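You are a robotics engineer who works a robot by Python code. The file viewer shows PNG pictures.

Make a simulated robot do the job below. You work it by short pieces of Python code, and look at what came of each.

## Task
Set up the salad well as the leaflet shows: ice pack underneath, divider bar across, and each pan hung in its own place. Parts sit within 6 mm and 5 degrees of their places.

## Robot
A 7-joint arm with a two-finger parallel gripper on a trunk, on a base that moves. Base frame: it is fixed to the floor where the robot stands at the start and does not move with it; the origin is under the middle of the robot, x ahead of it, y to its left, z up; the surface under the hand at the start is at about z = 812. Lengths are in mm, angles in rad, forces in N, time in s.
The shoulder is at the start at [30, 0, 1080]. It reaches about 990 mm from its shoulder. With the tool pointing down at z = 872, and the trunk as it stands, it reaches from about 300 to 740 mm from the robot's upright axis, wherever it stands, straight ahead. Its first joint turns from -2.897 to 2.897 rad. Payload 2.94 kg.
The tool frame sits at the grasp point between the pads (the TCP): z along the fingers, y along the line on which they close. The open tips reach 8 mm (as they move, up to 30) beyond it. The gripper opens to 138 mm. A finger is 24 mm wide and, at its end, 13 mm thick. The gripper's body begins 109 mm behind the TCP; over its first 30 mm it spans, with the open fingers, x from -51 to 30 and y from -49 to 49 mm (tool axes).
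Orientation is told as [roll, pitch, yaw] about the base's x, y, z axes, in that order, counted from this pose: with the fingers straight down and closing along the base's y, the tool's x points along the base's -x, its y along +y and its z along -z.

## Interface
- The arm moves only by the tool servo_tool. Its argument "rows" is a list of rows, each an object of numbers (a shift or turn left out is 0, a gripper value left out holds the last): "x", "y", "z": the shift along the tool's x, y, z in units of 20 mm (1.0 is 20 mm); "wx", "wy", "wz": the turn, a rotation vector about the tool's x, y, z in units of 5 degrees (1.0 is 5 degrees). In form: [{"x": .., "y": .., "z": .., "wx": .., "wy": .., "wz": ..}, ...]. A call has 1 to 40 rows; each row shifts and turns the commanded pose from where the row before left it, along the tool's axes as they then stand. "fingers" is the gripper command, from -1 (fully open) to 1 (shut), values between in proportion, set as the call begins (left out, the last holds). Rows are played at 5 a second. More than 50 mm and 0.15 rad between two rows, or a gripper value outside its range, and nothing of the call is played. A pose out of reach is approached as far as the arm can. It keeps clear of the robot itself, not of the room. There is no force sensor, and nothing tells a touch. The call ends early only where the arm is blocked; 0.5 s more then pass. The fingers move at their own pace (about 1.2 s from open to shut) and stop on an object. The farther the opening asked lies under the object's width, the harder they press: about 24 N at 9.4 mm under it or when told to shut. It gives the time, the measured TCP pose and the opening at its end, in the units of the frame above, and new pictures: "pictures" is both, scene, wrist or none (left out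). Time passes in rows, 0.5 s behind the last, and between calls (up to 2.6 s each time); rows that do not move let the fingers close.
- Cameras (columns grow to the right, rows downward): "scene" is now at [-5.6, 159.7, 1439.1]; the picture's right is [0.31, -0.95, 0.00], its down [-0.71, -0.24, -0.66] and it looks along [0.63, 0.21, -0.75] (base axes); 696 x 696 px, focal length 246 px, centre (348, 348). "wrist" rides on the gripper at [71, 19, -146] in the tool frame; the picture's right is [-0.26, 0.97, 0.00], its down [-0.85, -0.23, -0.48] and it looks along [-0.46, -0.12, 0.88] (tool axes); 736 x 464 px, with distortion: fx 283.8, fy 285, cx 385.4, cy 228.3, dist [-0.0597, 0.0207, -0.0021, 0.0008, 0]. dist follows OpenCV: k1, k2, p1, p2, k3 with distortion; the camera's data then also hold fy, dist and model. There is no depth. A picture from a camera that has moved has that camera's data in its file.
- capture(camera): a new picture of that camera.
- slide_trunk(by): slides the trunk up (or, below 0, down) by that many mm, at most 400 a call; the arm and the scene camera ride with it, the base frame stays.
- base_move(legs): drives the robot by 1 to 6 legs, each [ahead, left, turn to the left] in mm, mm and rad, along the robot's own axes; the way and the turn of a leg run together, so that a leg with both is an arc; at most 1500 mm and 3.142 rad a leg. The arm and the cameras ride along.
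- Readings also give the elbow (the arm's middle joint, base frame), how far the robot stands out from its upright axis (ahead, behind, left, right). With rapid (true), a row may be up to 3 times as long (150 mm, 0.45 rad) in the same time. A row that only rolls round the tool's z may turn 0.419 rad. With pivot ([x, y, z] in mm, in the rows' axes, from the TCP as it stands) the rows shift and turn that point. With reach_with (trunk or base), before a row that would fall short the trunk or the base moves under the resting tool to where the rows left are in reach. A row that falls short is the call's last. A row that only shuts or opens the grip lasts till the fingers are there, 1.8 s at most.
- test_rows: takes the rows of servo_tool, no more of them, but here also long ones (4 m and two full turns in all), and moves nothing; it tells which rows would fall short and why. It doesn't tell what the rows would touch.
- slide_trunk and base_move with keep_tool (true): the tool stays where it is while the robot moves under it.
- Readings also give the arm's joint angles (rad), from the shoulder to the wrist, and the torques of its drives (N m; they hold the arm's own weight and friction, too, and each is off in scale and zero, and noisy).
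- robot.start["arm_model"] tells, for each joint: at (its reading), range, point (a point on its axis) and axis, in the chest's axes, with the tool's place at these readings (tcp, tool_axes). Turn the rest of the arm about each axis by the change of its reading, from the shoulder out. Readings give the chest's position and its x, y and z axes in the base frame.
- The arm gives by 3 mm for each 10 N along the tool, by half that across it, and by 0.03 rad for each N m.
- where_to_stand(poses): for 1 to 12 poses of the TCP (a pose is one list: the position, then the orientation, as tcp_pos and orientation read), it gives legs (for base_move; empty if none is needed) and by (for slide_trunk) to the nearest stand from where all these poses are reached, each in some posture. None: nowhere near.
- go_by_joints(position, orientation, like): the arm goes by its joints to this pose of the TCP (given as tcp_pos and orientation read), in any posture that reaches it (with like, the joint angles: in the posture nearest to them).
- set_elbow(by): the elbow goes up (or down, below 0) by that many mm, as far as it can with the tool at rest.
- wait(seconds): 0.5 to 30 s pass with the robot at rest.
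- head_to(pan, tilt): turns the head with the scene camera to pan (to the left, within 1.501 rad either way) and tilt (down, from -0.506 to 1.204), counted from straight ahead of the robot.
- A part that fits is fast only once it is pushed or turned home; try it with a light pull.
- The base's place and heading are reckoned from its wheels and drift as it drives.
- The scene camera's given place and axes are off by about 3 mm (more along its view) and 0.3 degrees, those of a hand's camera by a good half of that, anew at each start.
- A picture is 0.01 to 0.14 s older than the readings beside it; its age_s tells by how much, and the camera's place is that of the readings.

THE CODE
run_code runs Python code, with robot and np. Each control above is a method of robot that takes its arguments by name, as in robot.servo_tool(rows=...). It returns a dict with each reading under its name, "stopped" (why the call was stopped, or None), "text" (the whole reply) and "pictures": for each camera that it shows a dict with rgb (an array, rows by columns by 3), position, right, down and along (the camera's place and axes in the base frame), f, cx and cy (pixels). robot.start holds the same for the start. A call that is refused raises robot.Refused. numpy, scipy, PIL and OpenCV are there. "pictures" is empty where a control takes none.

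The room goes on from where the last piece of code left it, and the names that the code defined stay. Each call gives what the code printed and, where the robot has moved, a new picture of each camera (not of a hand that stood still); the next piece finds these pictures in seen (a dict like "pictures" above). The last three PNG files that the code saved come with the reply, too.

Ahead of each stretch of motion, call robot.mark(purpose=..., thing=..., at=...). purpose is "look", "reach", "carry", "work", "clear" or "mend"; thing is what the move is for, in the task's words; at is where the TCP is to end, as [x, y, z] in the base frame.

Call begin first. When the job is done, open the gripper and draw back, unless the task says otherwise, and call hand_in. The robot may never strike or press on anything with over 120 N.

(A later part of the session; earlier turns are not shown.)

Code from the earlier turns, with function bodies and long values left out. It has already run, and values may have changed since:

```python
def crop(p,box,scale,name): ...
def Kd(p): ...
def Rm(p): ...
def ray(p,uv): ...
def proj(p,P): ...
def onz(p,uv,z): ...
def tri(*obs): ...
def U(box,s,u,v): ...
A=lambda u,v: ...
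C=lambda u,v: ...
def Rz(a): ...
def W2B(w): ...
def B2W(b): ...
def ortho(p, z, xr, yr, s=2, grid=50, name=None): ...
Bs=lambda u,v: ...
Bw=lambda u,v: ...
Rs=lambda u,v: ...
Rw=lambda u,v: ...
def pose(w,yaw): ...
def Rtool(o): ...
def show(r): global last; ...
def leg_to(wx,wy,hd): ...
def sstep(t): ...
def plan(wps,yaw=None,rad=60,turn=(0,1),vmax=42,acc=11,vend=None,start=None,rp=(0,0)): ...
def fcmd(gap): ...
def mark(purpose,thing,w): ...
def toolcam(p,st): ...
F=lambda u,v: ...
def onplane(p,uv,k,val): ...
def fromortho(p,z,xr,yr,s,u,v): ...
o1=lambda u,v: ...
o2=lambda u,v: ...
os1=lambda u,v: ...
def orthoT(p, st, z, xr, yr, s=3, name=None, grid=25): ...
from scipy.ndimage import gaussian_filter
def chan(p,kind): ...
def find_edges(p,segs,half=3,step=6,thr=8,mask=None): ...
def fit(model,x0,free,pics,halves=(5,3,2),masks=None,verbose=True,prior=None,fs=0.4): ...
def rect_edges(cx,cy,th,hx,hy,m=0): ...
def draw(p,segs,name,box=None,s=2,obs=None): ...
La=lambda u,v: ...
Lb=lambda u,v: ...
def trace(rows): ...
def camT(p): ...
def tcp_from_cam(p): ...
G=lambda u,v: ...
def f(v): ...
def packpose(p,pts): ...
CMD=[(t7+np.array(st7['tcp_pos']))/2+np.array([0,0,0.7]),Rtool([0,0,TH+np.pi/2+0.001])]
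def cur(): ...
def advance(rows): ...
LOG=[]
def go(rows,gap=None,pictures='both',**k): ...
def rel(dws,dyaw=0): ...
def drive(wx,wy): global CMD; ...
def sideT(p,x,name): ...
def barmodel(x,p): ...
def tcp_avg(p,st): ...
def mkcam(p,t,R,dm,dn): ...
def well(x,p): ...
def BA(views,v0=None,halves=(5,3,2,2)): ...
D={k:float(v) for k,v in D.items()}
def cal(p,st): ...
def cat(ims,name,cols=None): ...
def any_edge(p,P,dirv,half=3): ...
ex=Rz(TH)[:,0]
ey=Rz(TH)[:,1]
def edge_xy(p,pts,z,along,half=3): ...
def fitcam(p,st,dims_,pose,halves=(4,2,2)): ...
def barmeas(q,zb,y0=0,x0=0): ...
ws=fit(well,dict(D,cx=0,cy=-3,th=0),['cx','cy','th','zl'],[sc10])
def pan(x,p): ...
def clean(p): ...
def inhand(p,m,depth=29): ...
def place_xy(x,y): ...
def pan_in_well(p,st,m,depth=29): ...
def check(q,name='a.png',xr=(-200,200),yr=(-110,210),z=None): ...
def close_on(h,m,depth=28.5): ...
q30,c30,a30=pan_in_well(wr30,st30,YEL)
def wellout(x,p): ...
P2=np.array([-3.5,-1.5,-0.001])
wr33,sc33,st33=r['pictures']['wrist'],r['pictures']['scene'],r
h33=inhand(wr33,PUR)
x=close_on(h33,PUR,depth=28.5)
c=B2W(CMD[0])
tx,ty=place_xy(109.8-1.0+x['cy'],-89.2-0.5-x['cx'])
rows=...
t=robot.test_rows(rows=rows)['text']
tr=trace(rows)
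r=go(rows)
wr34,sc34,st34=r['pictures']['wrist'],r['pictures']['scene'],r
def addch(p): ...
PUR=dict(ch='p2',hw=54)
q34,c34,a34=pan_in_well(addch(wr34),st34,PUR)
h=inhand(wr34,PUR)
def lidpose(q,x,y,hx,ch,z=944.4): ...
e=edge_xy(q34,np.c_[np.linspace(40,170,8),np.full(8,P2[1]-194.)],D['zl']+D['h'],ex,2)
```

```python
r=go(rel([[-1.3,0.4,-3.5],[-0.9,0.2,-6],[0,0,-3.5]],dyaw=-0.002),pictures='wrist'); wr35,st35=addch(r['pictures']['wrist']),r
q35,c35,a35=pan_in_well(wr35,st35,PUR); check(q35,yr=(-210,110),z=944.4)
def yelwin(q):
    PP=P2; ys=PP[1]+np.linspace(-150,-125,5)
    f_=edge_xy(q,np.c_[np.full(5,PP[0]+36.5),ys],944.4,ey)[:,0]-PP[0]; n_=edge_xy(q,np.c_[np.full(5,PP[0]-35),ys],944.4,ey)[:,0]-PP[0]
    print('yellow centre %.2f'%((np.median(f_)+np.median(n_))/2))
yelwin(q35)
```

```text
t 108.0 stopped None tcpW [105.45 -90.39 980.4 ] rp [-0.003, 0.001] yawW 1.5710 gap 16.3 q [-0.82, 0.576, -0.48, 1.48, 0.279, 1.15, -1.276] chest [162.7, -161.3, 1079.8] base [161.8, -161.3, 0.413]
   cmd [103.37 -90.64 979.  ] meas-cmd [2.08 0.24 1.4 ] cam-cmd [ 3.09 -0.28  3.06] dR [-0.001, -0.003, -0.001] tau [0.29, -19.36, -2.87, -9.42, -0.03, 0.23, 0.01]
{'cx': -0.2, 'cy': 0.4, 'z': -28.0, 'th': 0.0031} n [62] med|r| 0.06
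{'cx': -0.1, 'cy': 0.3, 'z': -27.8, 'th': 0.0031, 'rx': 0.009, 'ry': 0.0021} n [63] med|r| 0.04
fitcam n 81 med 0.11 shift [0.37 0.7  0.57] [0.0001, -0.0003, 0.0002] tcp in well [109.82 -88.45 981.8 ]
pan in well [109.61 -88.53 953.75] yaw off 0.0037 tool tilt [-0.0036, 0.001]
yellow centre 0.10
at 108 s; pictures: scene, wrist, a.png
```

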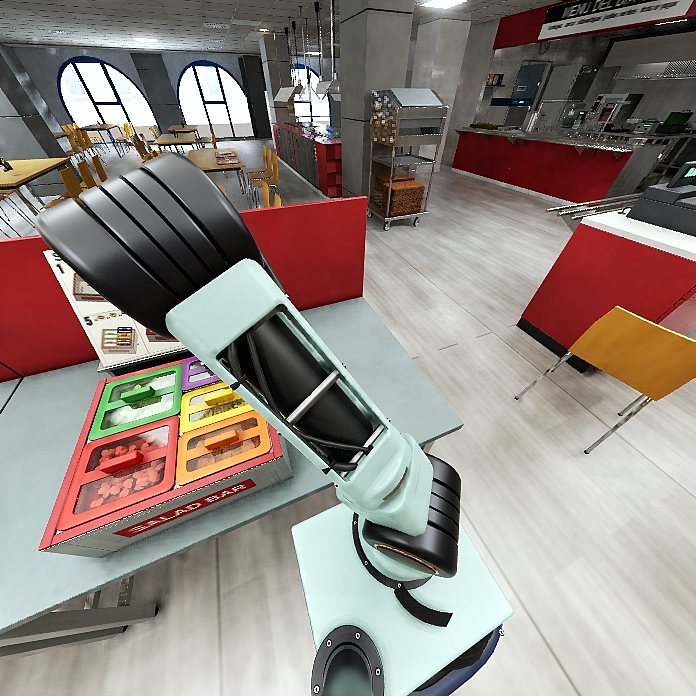

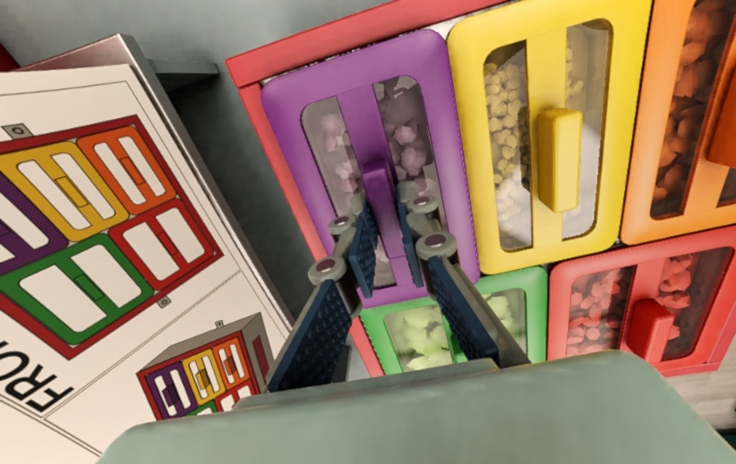

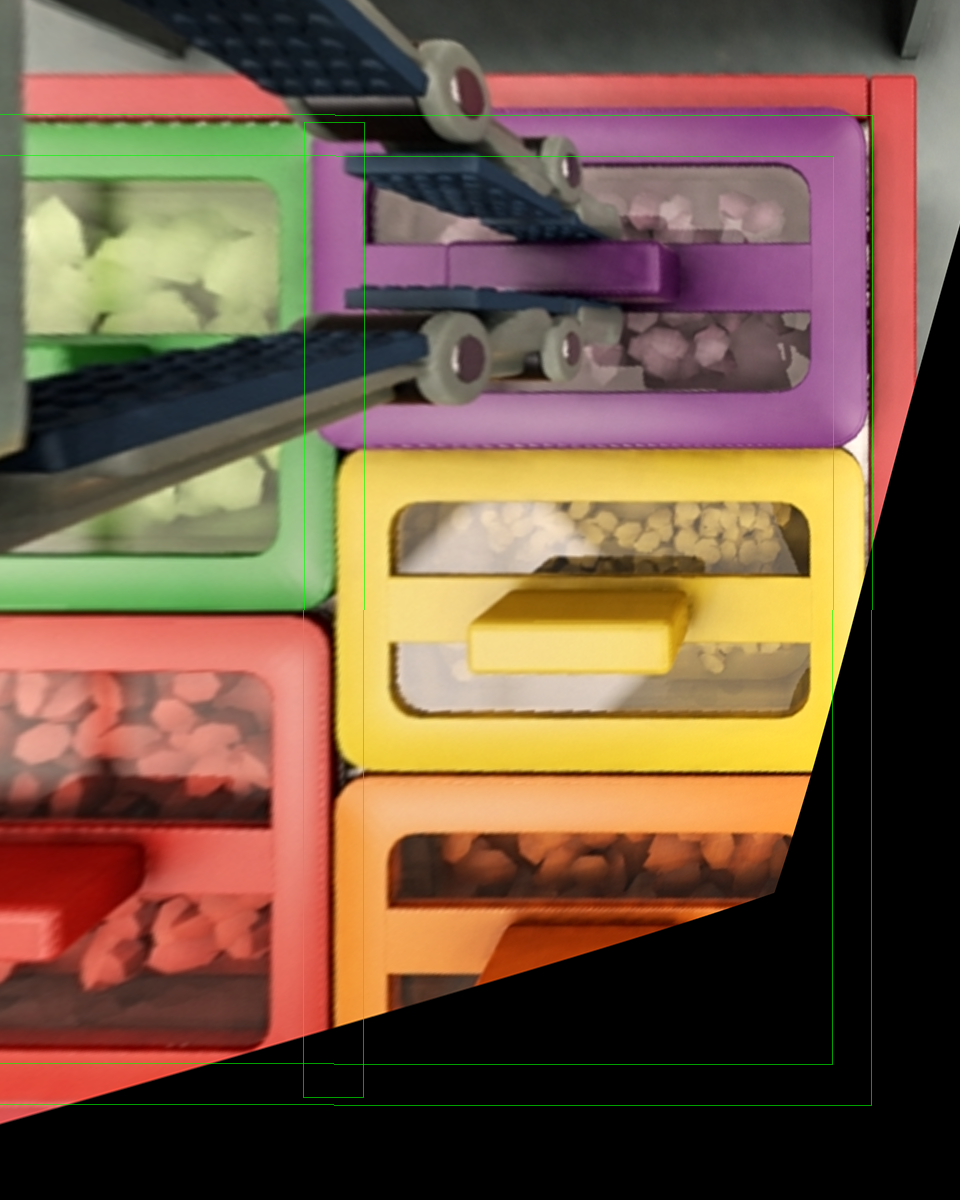

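```python
r=go(rel([[-0.1,-0.3,-3],[0,0,-4.2],[0,0,-3]],dyaw=-0.001)); wr36,st36=addch(r['pictures']['wrist']),r
q36,c36,a36=pan_in_well(wr36,st36,PUR); check(q36,yr=(-210,110),z=944.4); yelwin(q36)
```

```text
t 108.8 stopped None tcpW [106.33 -90.12 973.  ] rp [-0.005, 0.001] yawW 1.5710 gap 16.3 q [-0.819, 0.583, -0.475, 1.499, 0.281, 1.124, -1.276] chest [162.6, -161.4, 1079.8] base [161.8, -161.3, 0.413]
   cmd [103.27 -90.94 968.8 ] meas-cmd [3.06 0.82 4.2 ] cam-cmd [1.89 1.32 3.31] dR [-0.001, -0.005, 0.0] tau [-0.87, -18.76, -2.79, -9.37, -0.13, 0.3, 0.08]
{'cx': 0.0, 'cy': 0.3, 'z': -27.7, 'th': 0.002} n [63] med|r| 0.08
{'cx': 0.1, 'cy': 0.1, 'z': -27.4, 'th': 0.002, 'rx': 0.0115, 'ry': 0.0048} n [63] med|r| 0.06
fitcam n 62 med 0.06 shift [-0.43 -0.26 -0.04] [0.0001, 0.0, -0.0007] tcp in well [108.81 -88.63 972.52]
pan in well [108.79 -88.5  944.83] yaw off 0.0021 tool tilt [-0.0051, 0.001]
yellow centre -0.01
at 109 s; pictures: scene, wrist, a.png
```

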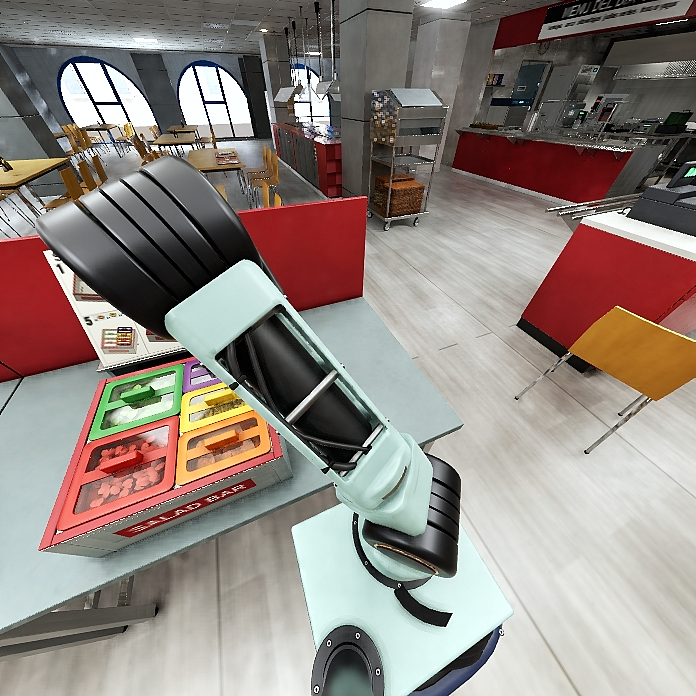

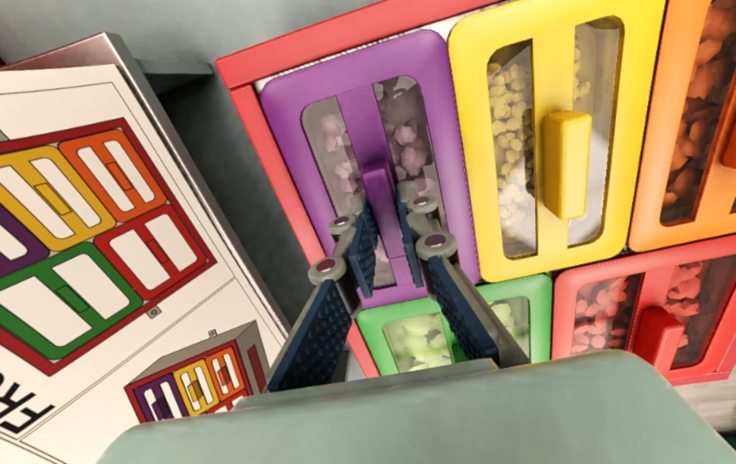

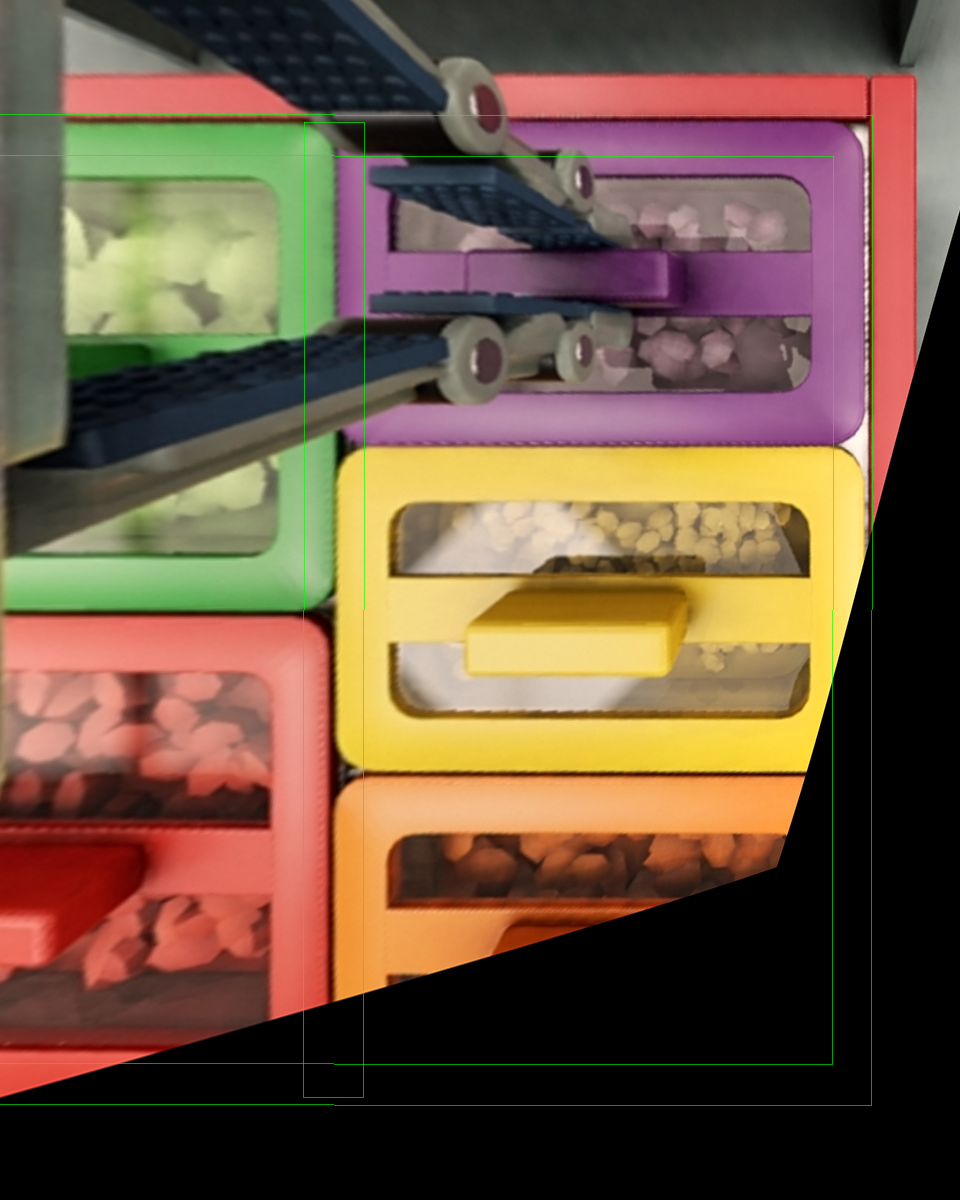

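```python
c=B2W(CMD[0])
mark('clear','purple pan',[10,-270,1140])
rows=rel([[0,0,0.3],[0,0,0]]); 
p0,Rr=cur(); rows+=plan([[c[0],c[1],1060],[10,-270,1140]],rad=[50],yaw=np.pi/2,start=(p0+np.array([0,0,0.3]),Rr))
t=robot.test_rows(rows=rows)['text']; print(len(rows),t); assert 'every row' in t
r=go(rows,gap=138); wr37,sc37,st37=addch(r['pictures']['wrist']),addch(r['pictures']['scene']),r
q37=fitcam(wr37,st37,D,P2)
check(q37,'a.png',yr=(-210,210),z=944.4)
wf=fit(wellout,ws,['cx','cy','th'],[sc37],halves=(5,3,2))
ortho(sc37,944.4+ws['zl']-D['zl'],(-200,200),(-210,210),2.5,name='b.png'); crop(sc37,(30,220,320,570),3.2,'c.png')
```

```text
13 every row is in reach
t 113.0 stopped None tcpW [  12.92 -268.92 1141.6 ] rp [-0.006, -0.001] yawW 1.5700 gap 138.0 q [-0.766, 0.024, -0.578, 1.723, 0.014, 1.393, -1.381] chest [162.4, -161.6, 1079.9] base [161.8, -161.3, 0.413]
   cmd [  10. -270. 1140.] meas-cmd [2.92 1.08 1.6 ] cam-cmd [2.09 1.24 1.48] dR [0.001, -0.006, -0.001] tau [-0.04, -7.88, -0.06, -8.86, -0.08, 0.19, 0.07]
fitcam n 258 med 0.17 shift [-0.11 -0.39 -0.13] [0.0003, -0.0003, -0.0017] tcp in well [  15.9  -267.73 1141.41]
{'cx': -2.2, 'cy': -2.3, 'th': -0.0045} n [242] med|r| 0.08
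at 113 s; pictures: scene, wrist, a.png, b.png, c.png
```

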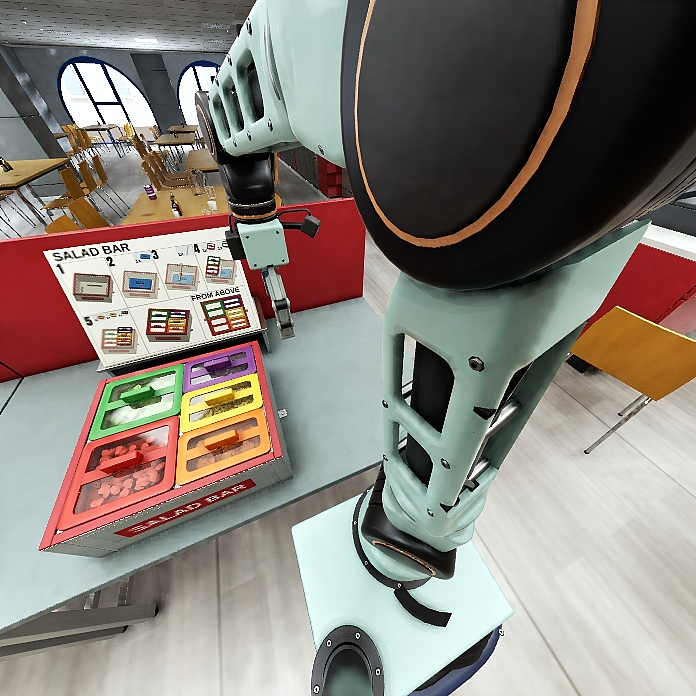

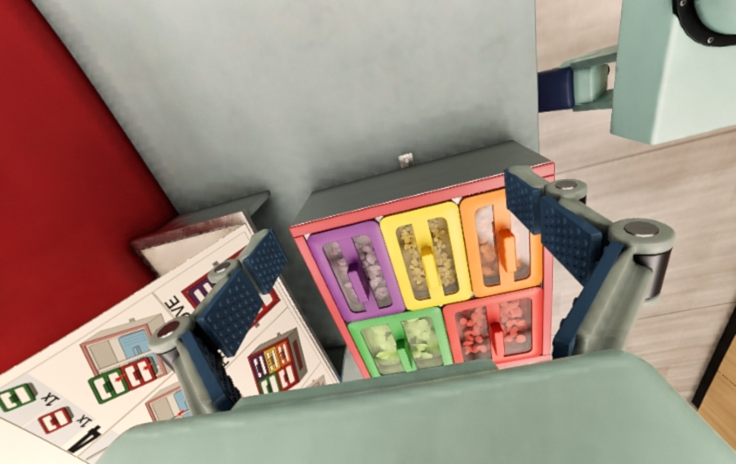

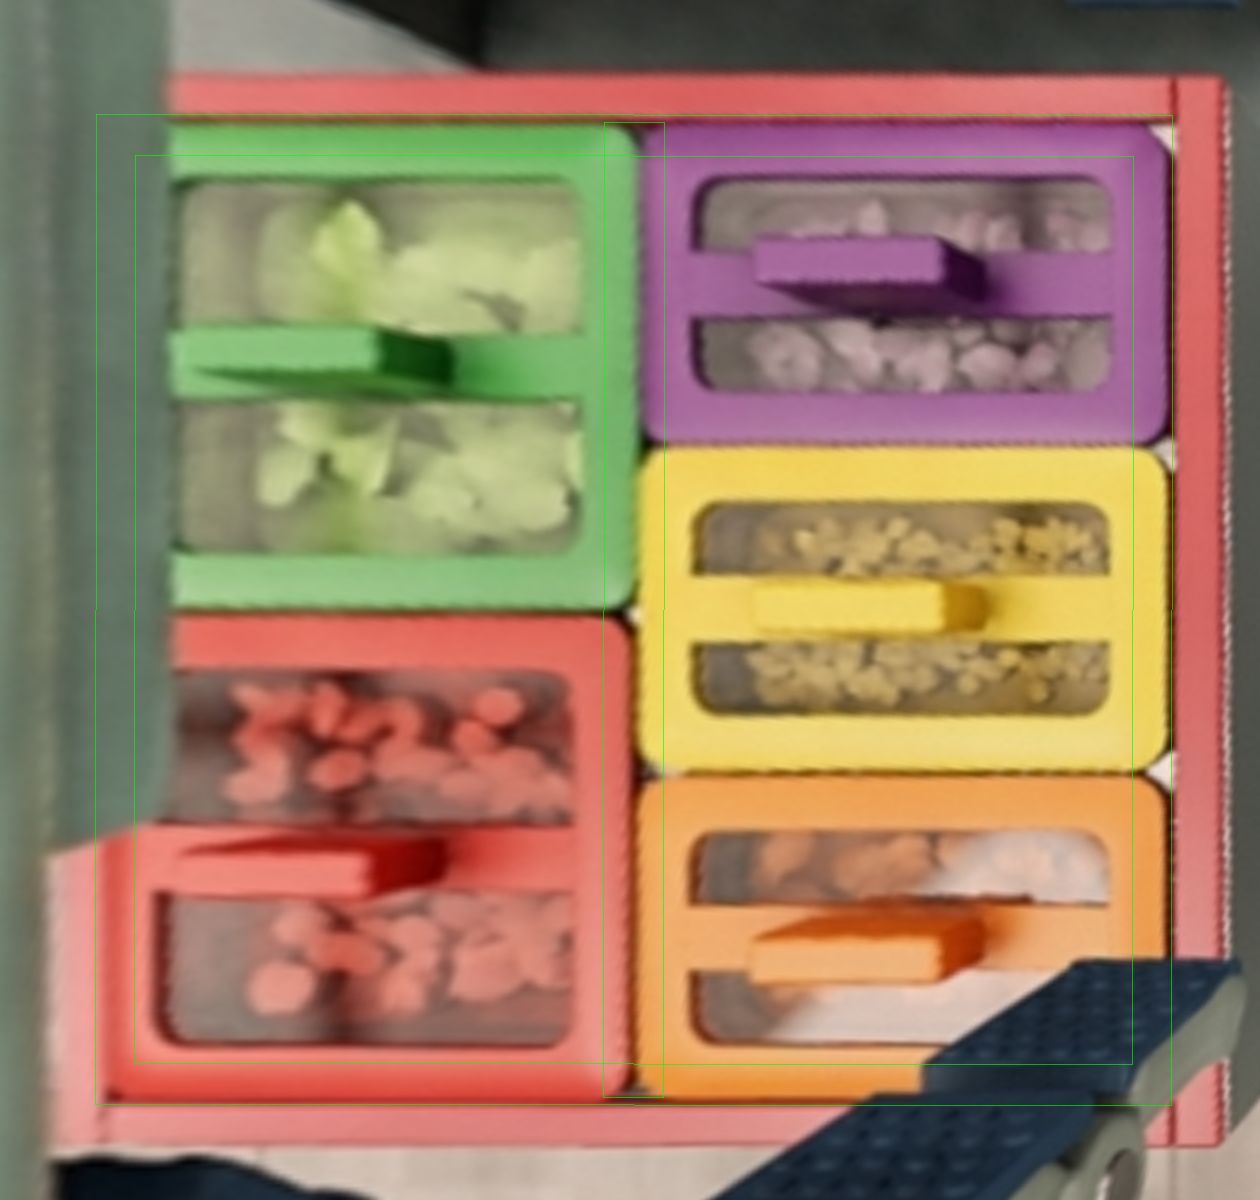

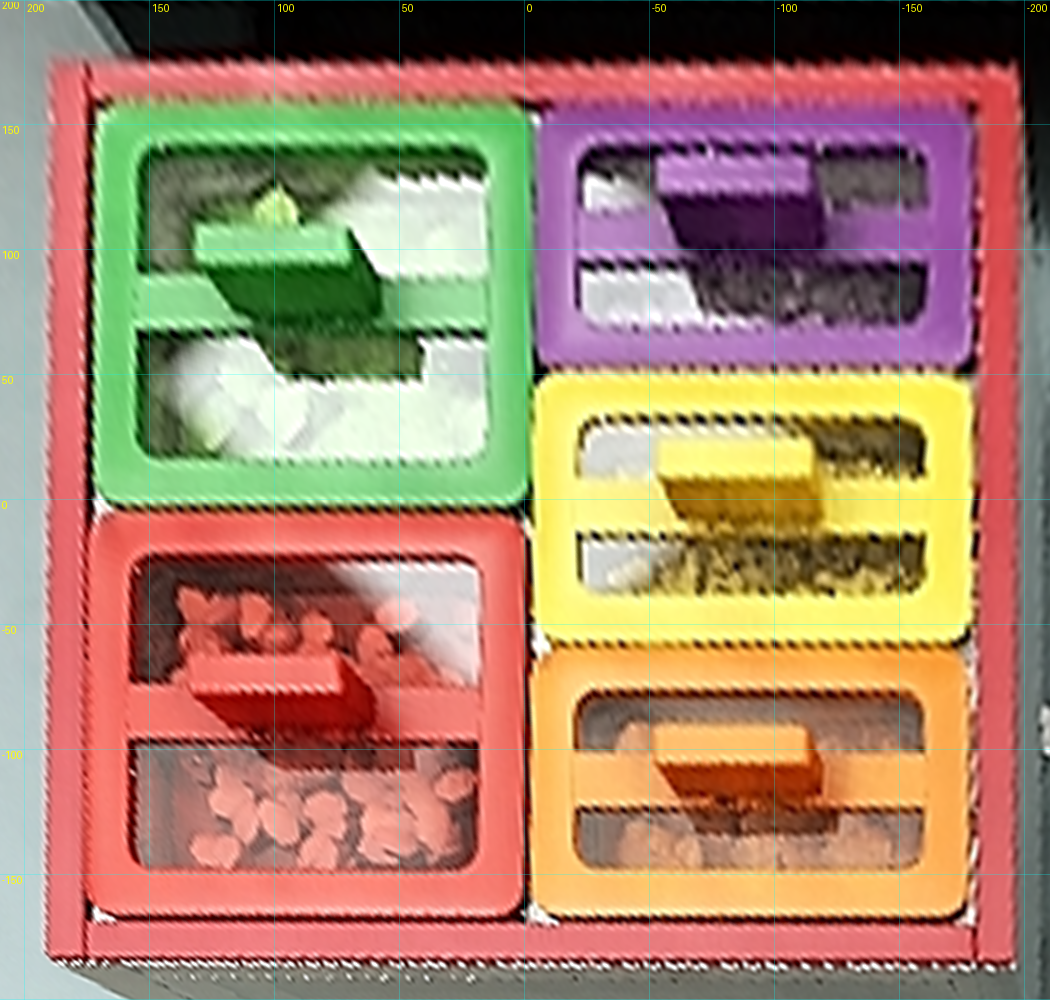

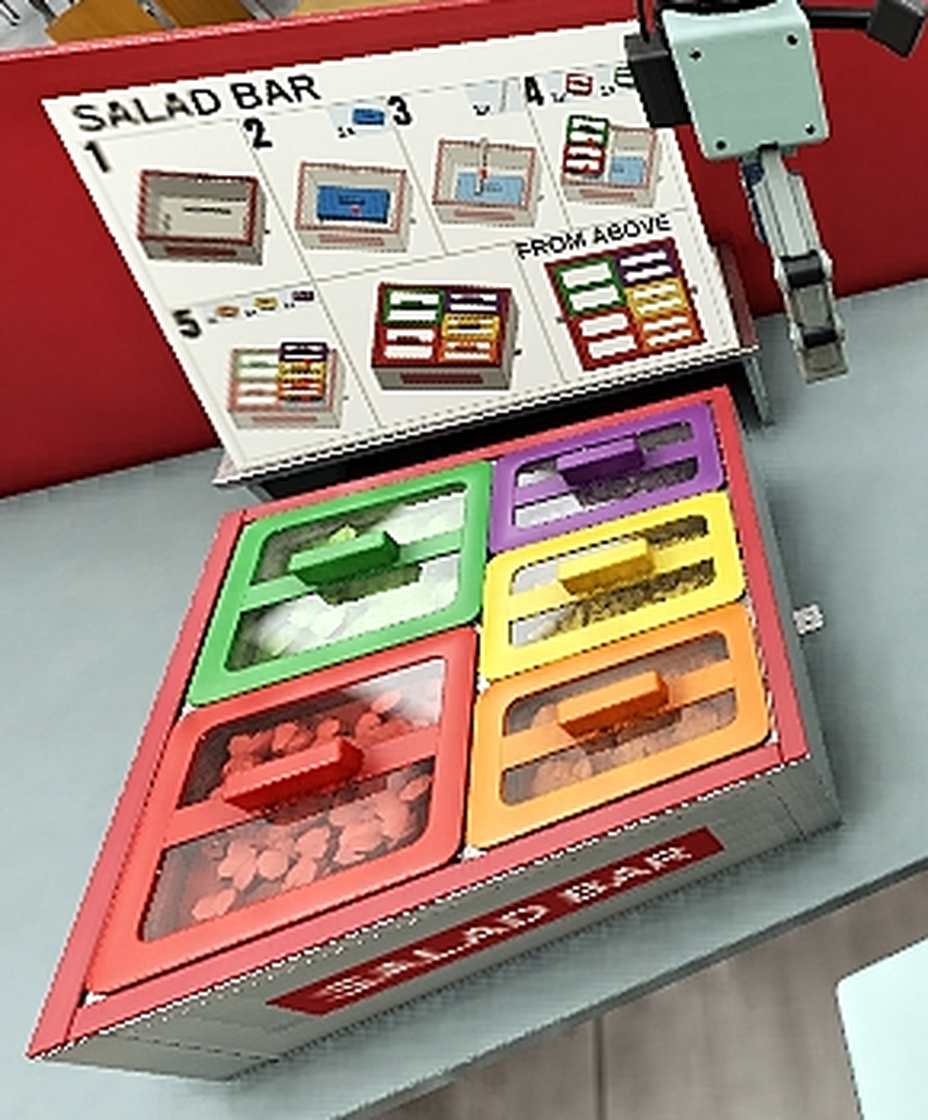

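Request:
hand_in()

```text
Handed in.
```

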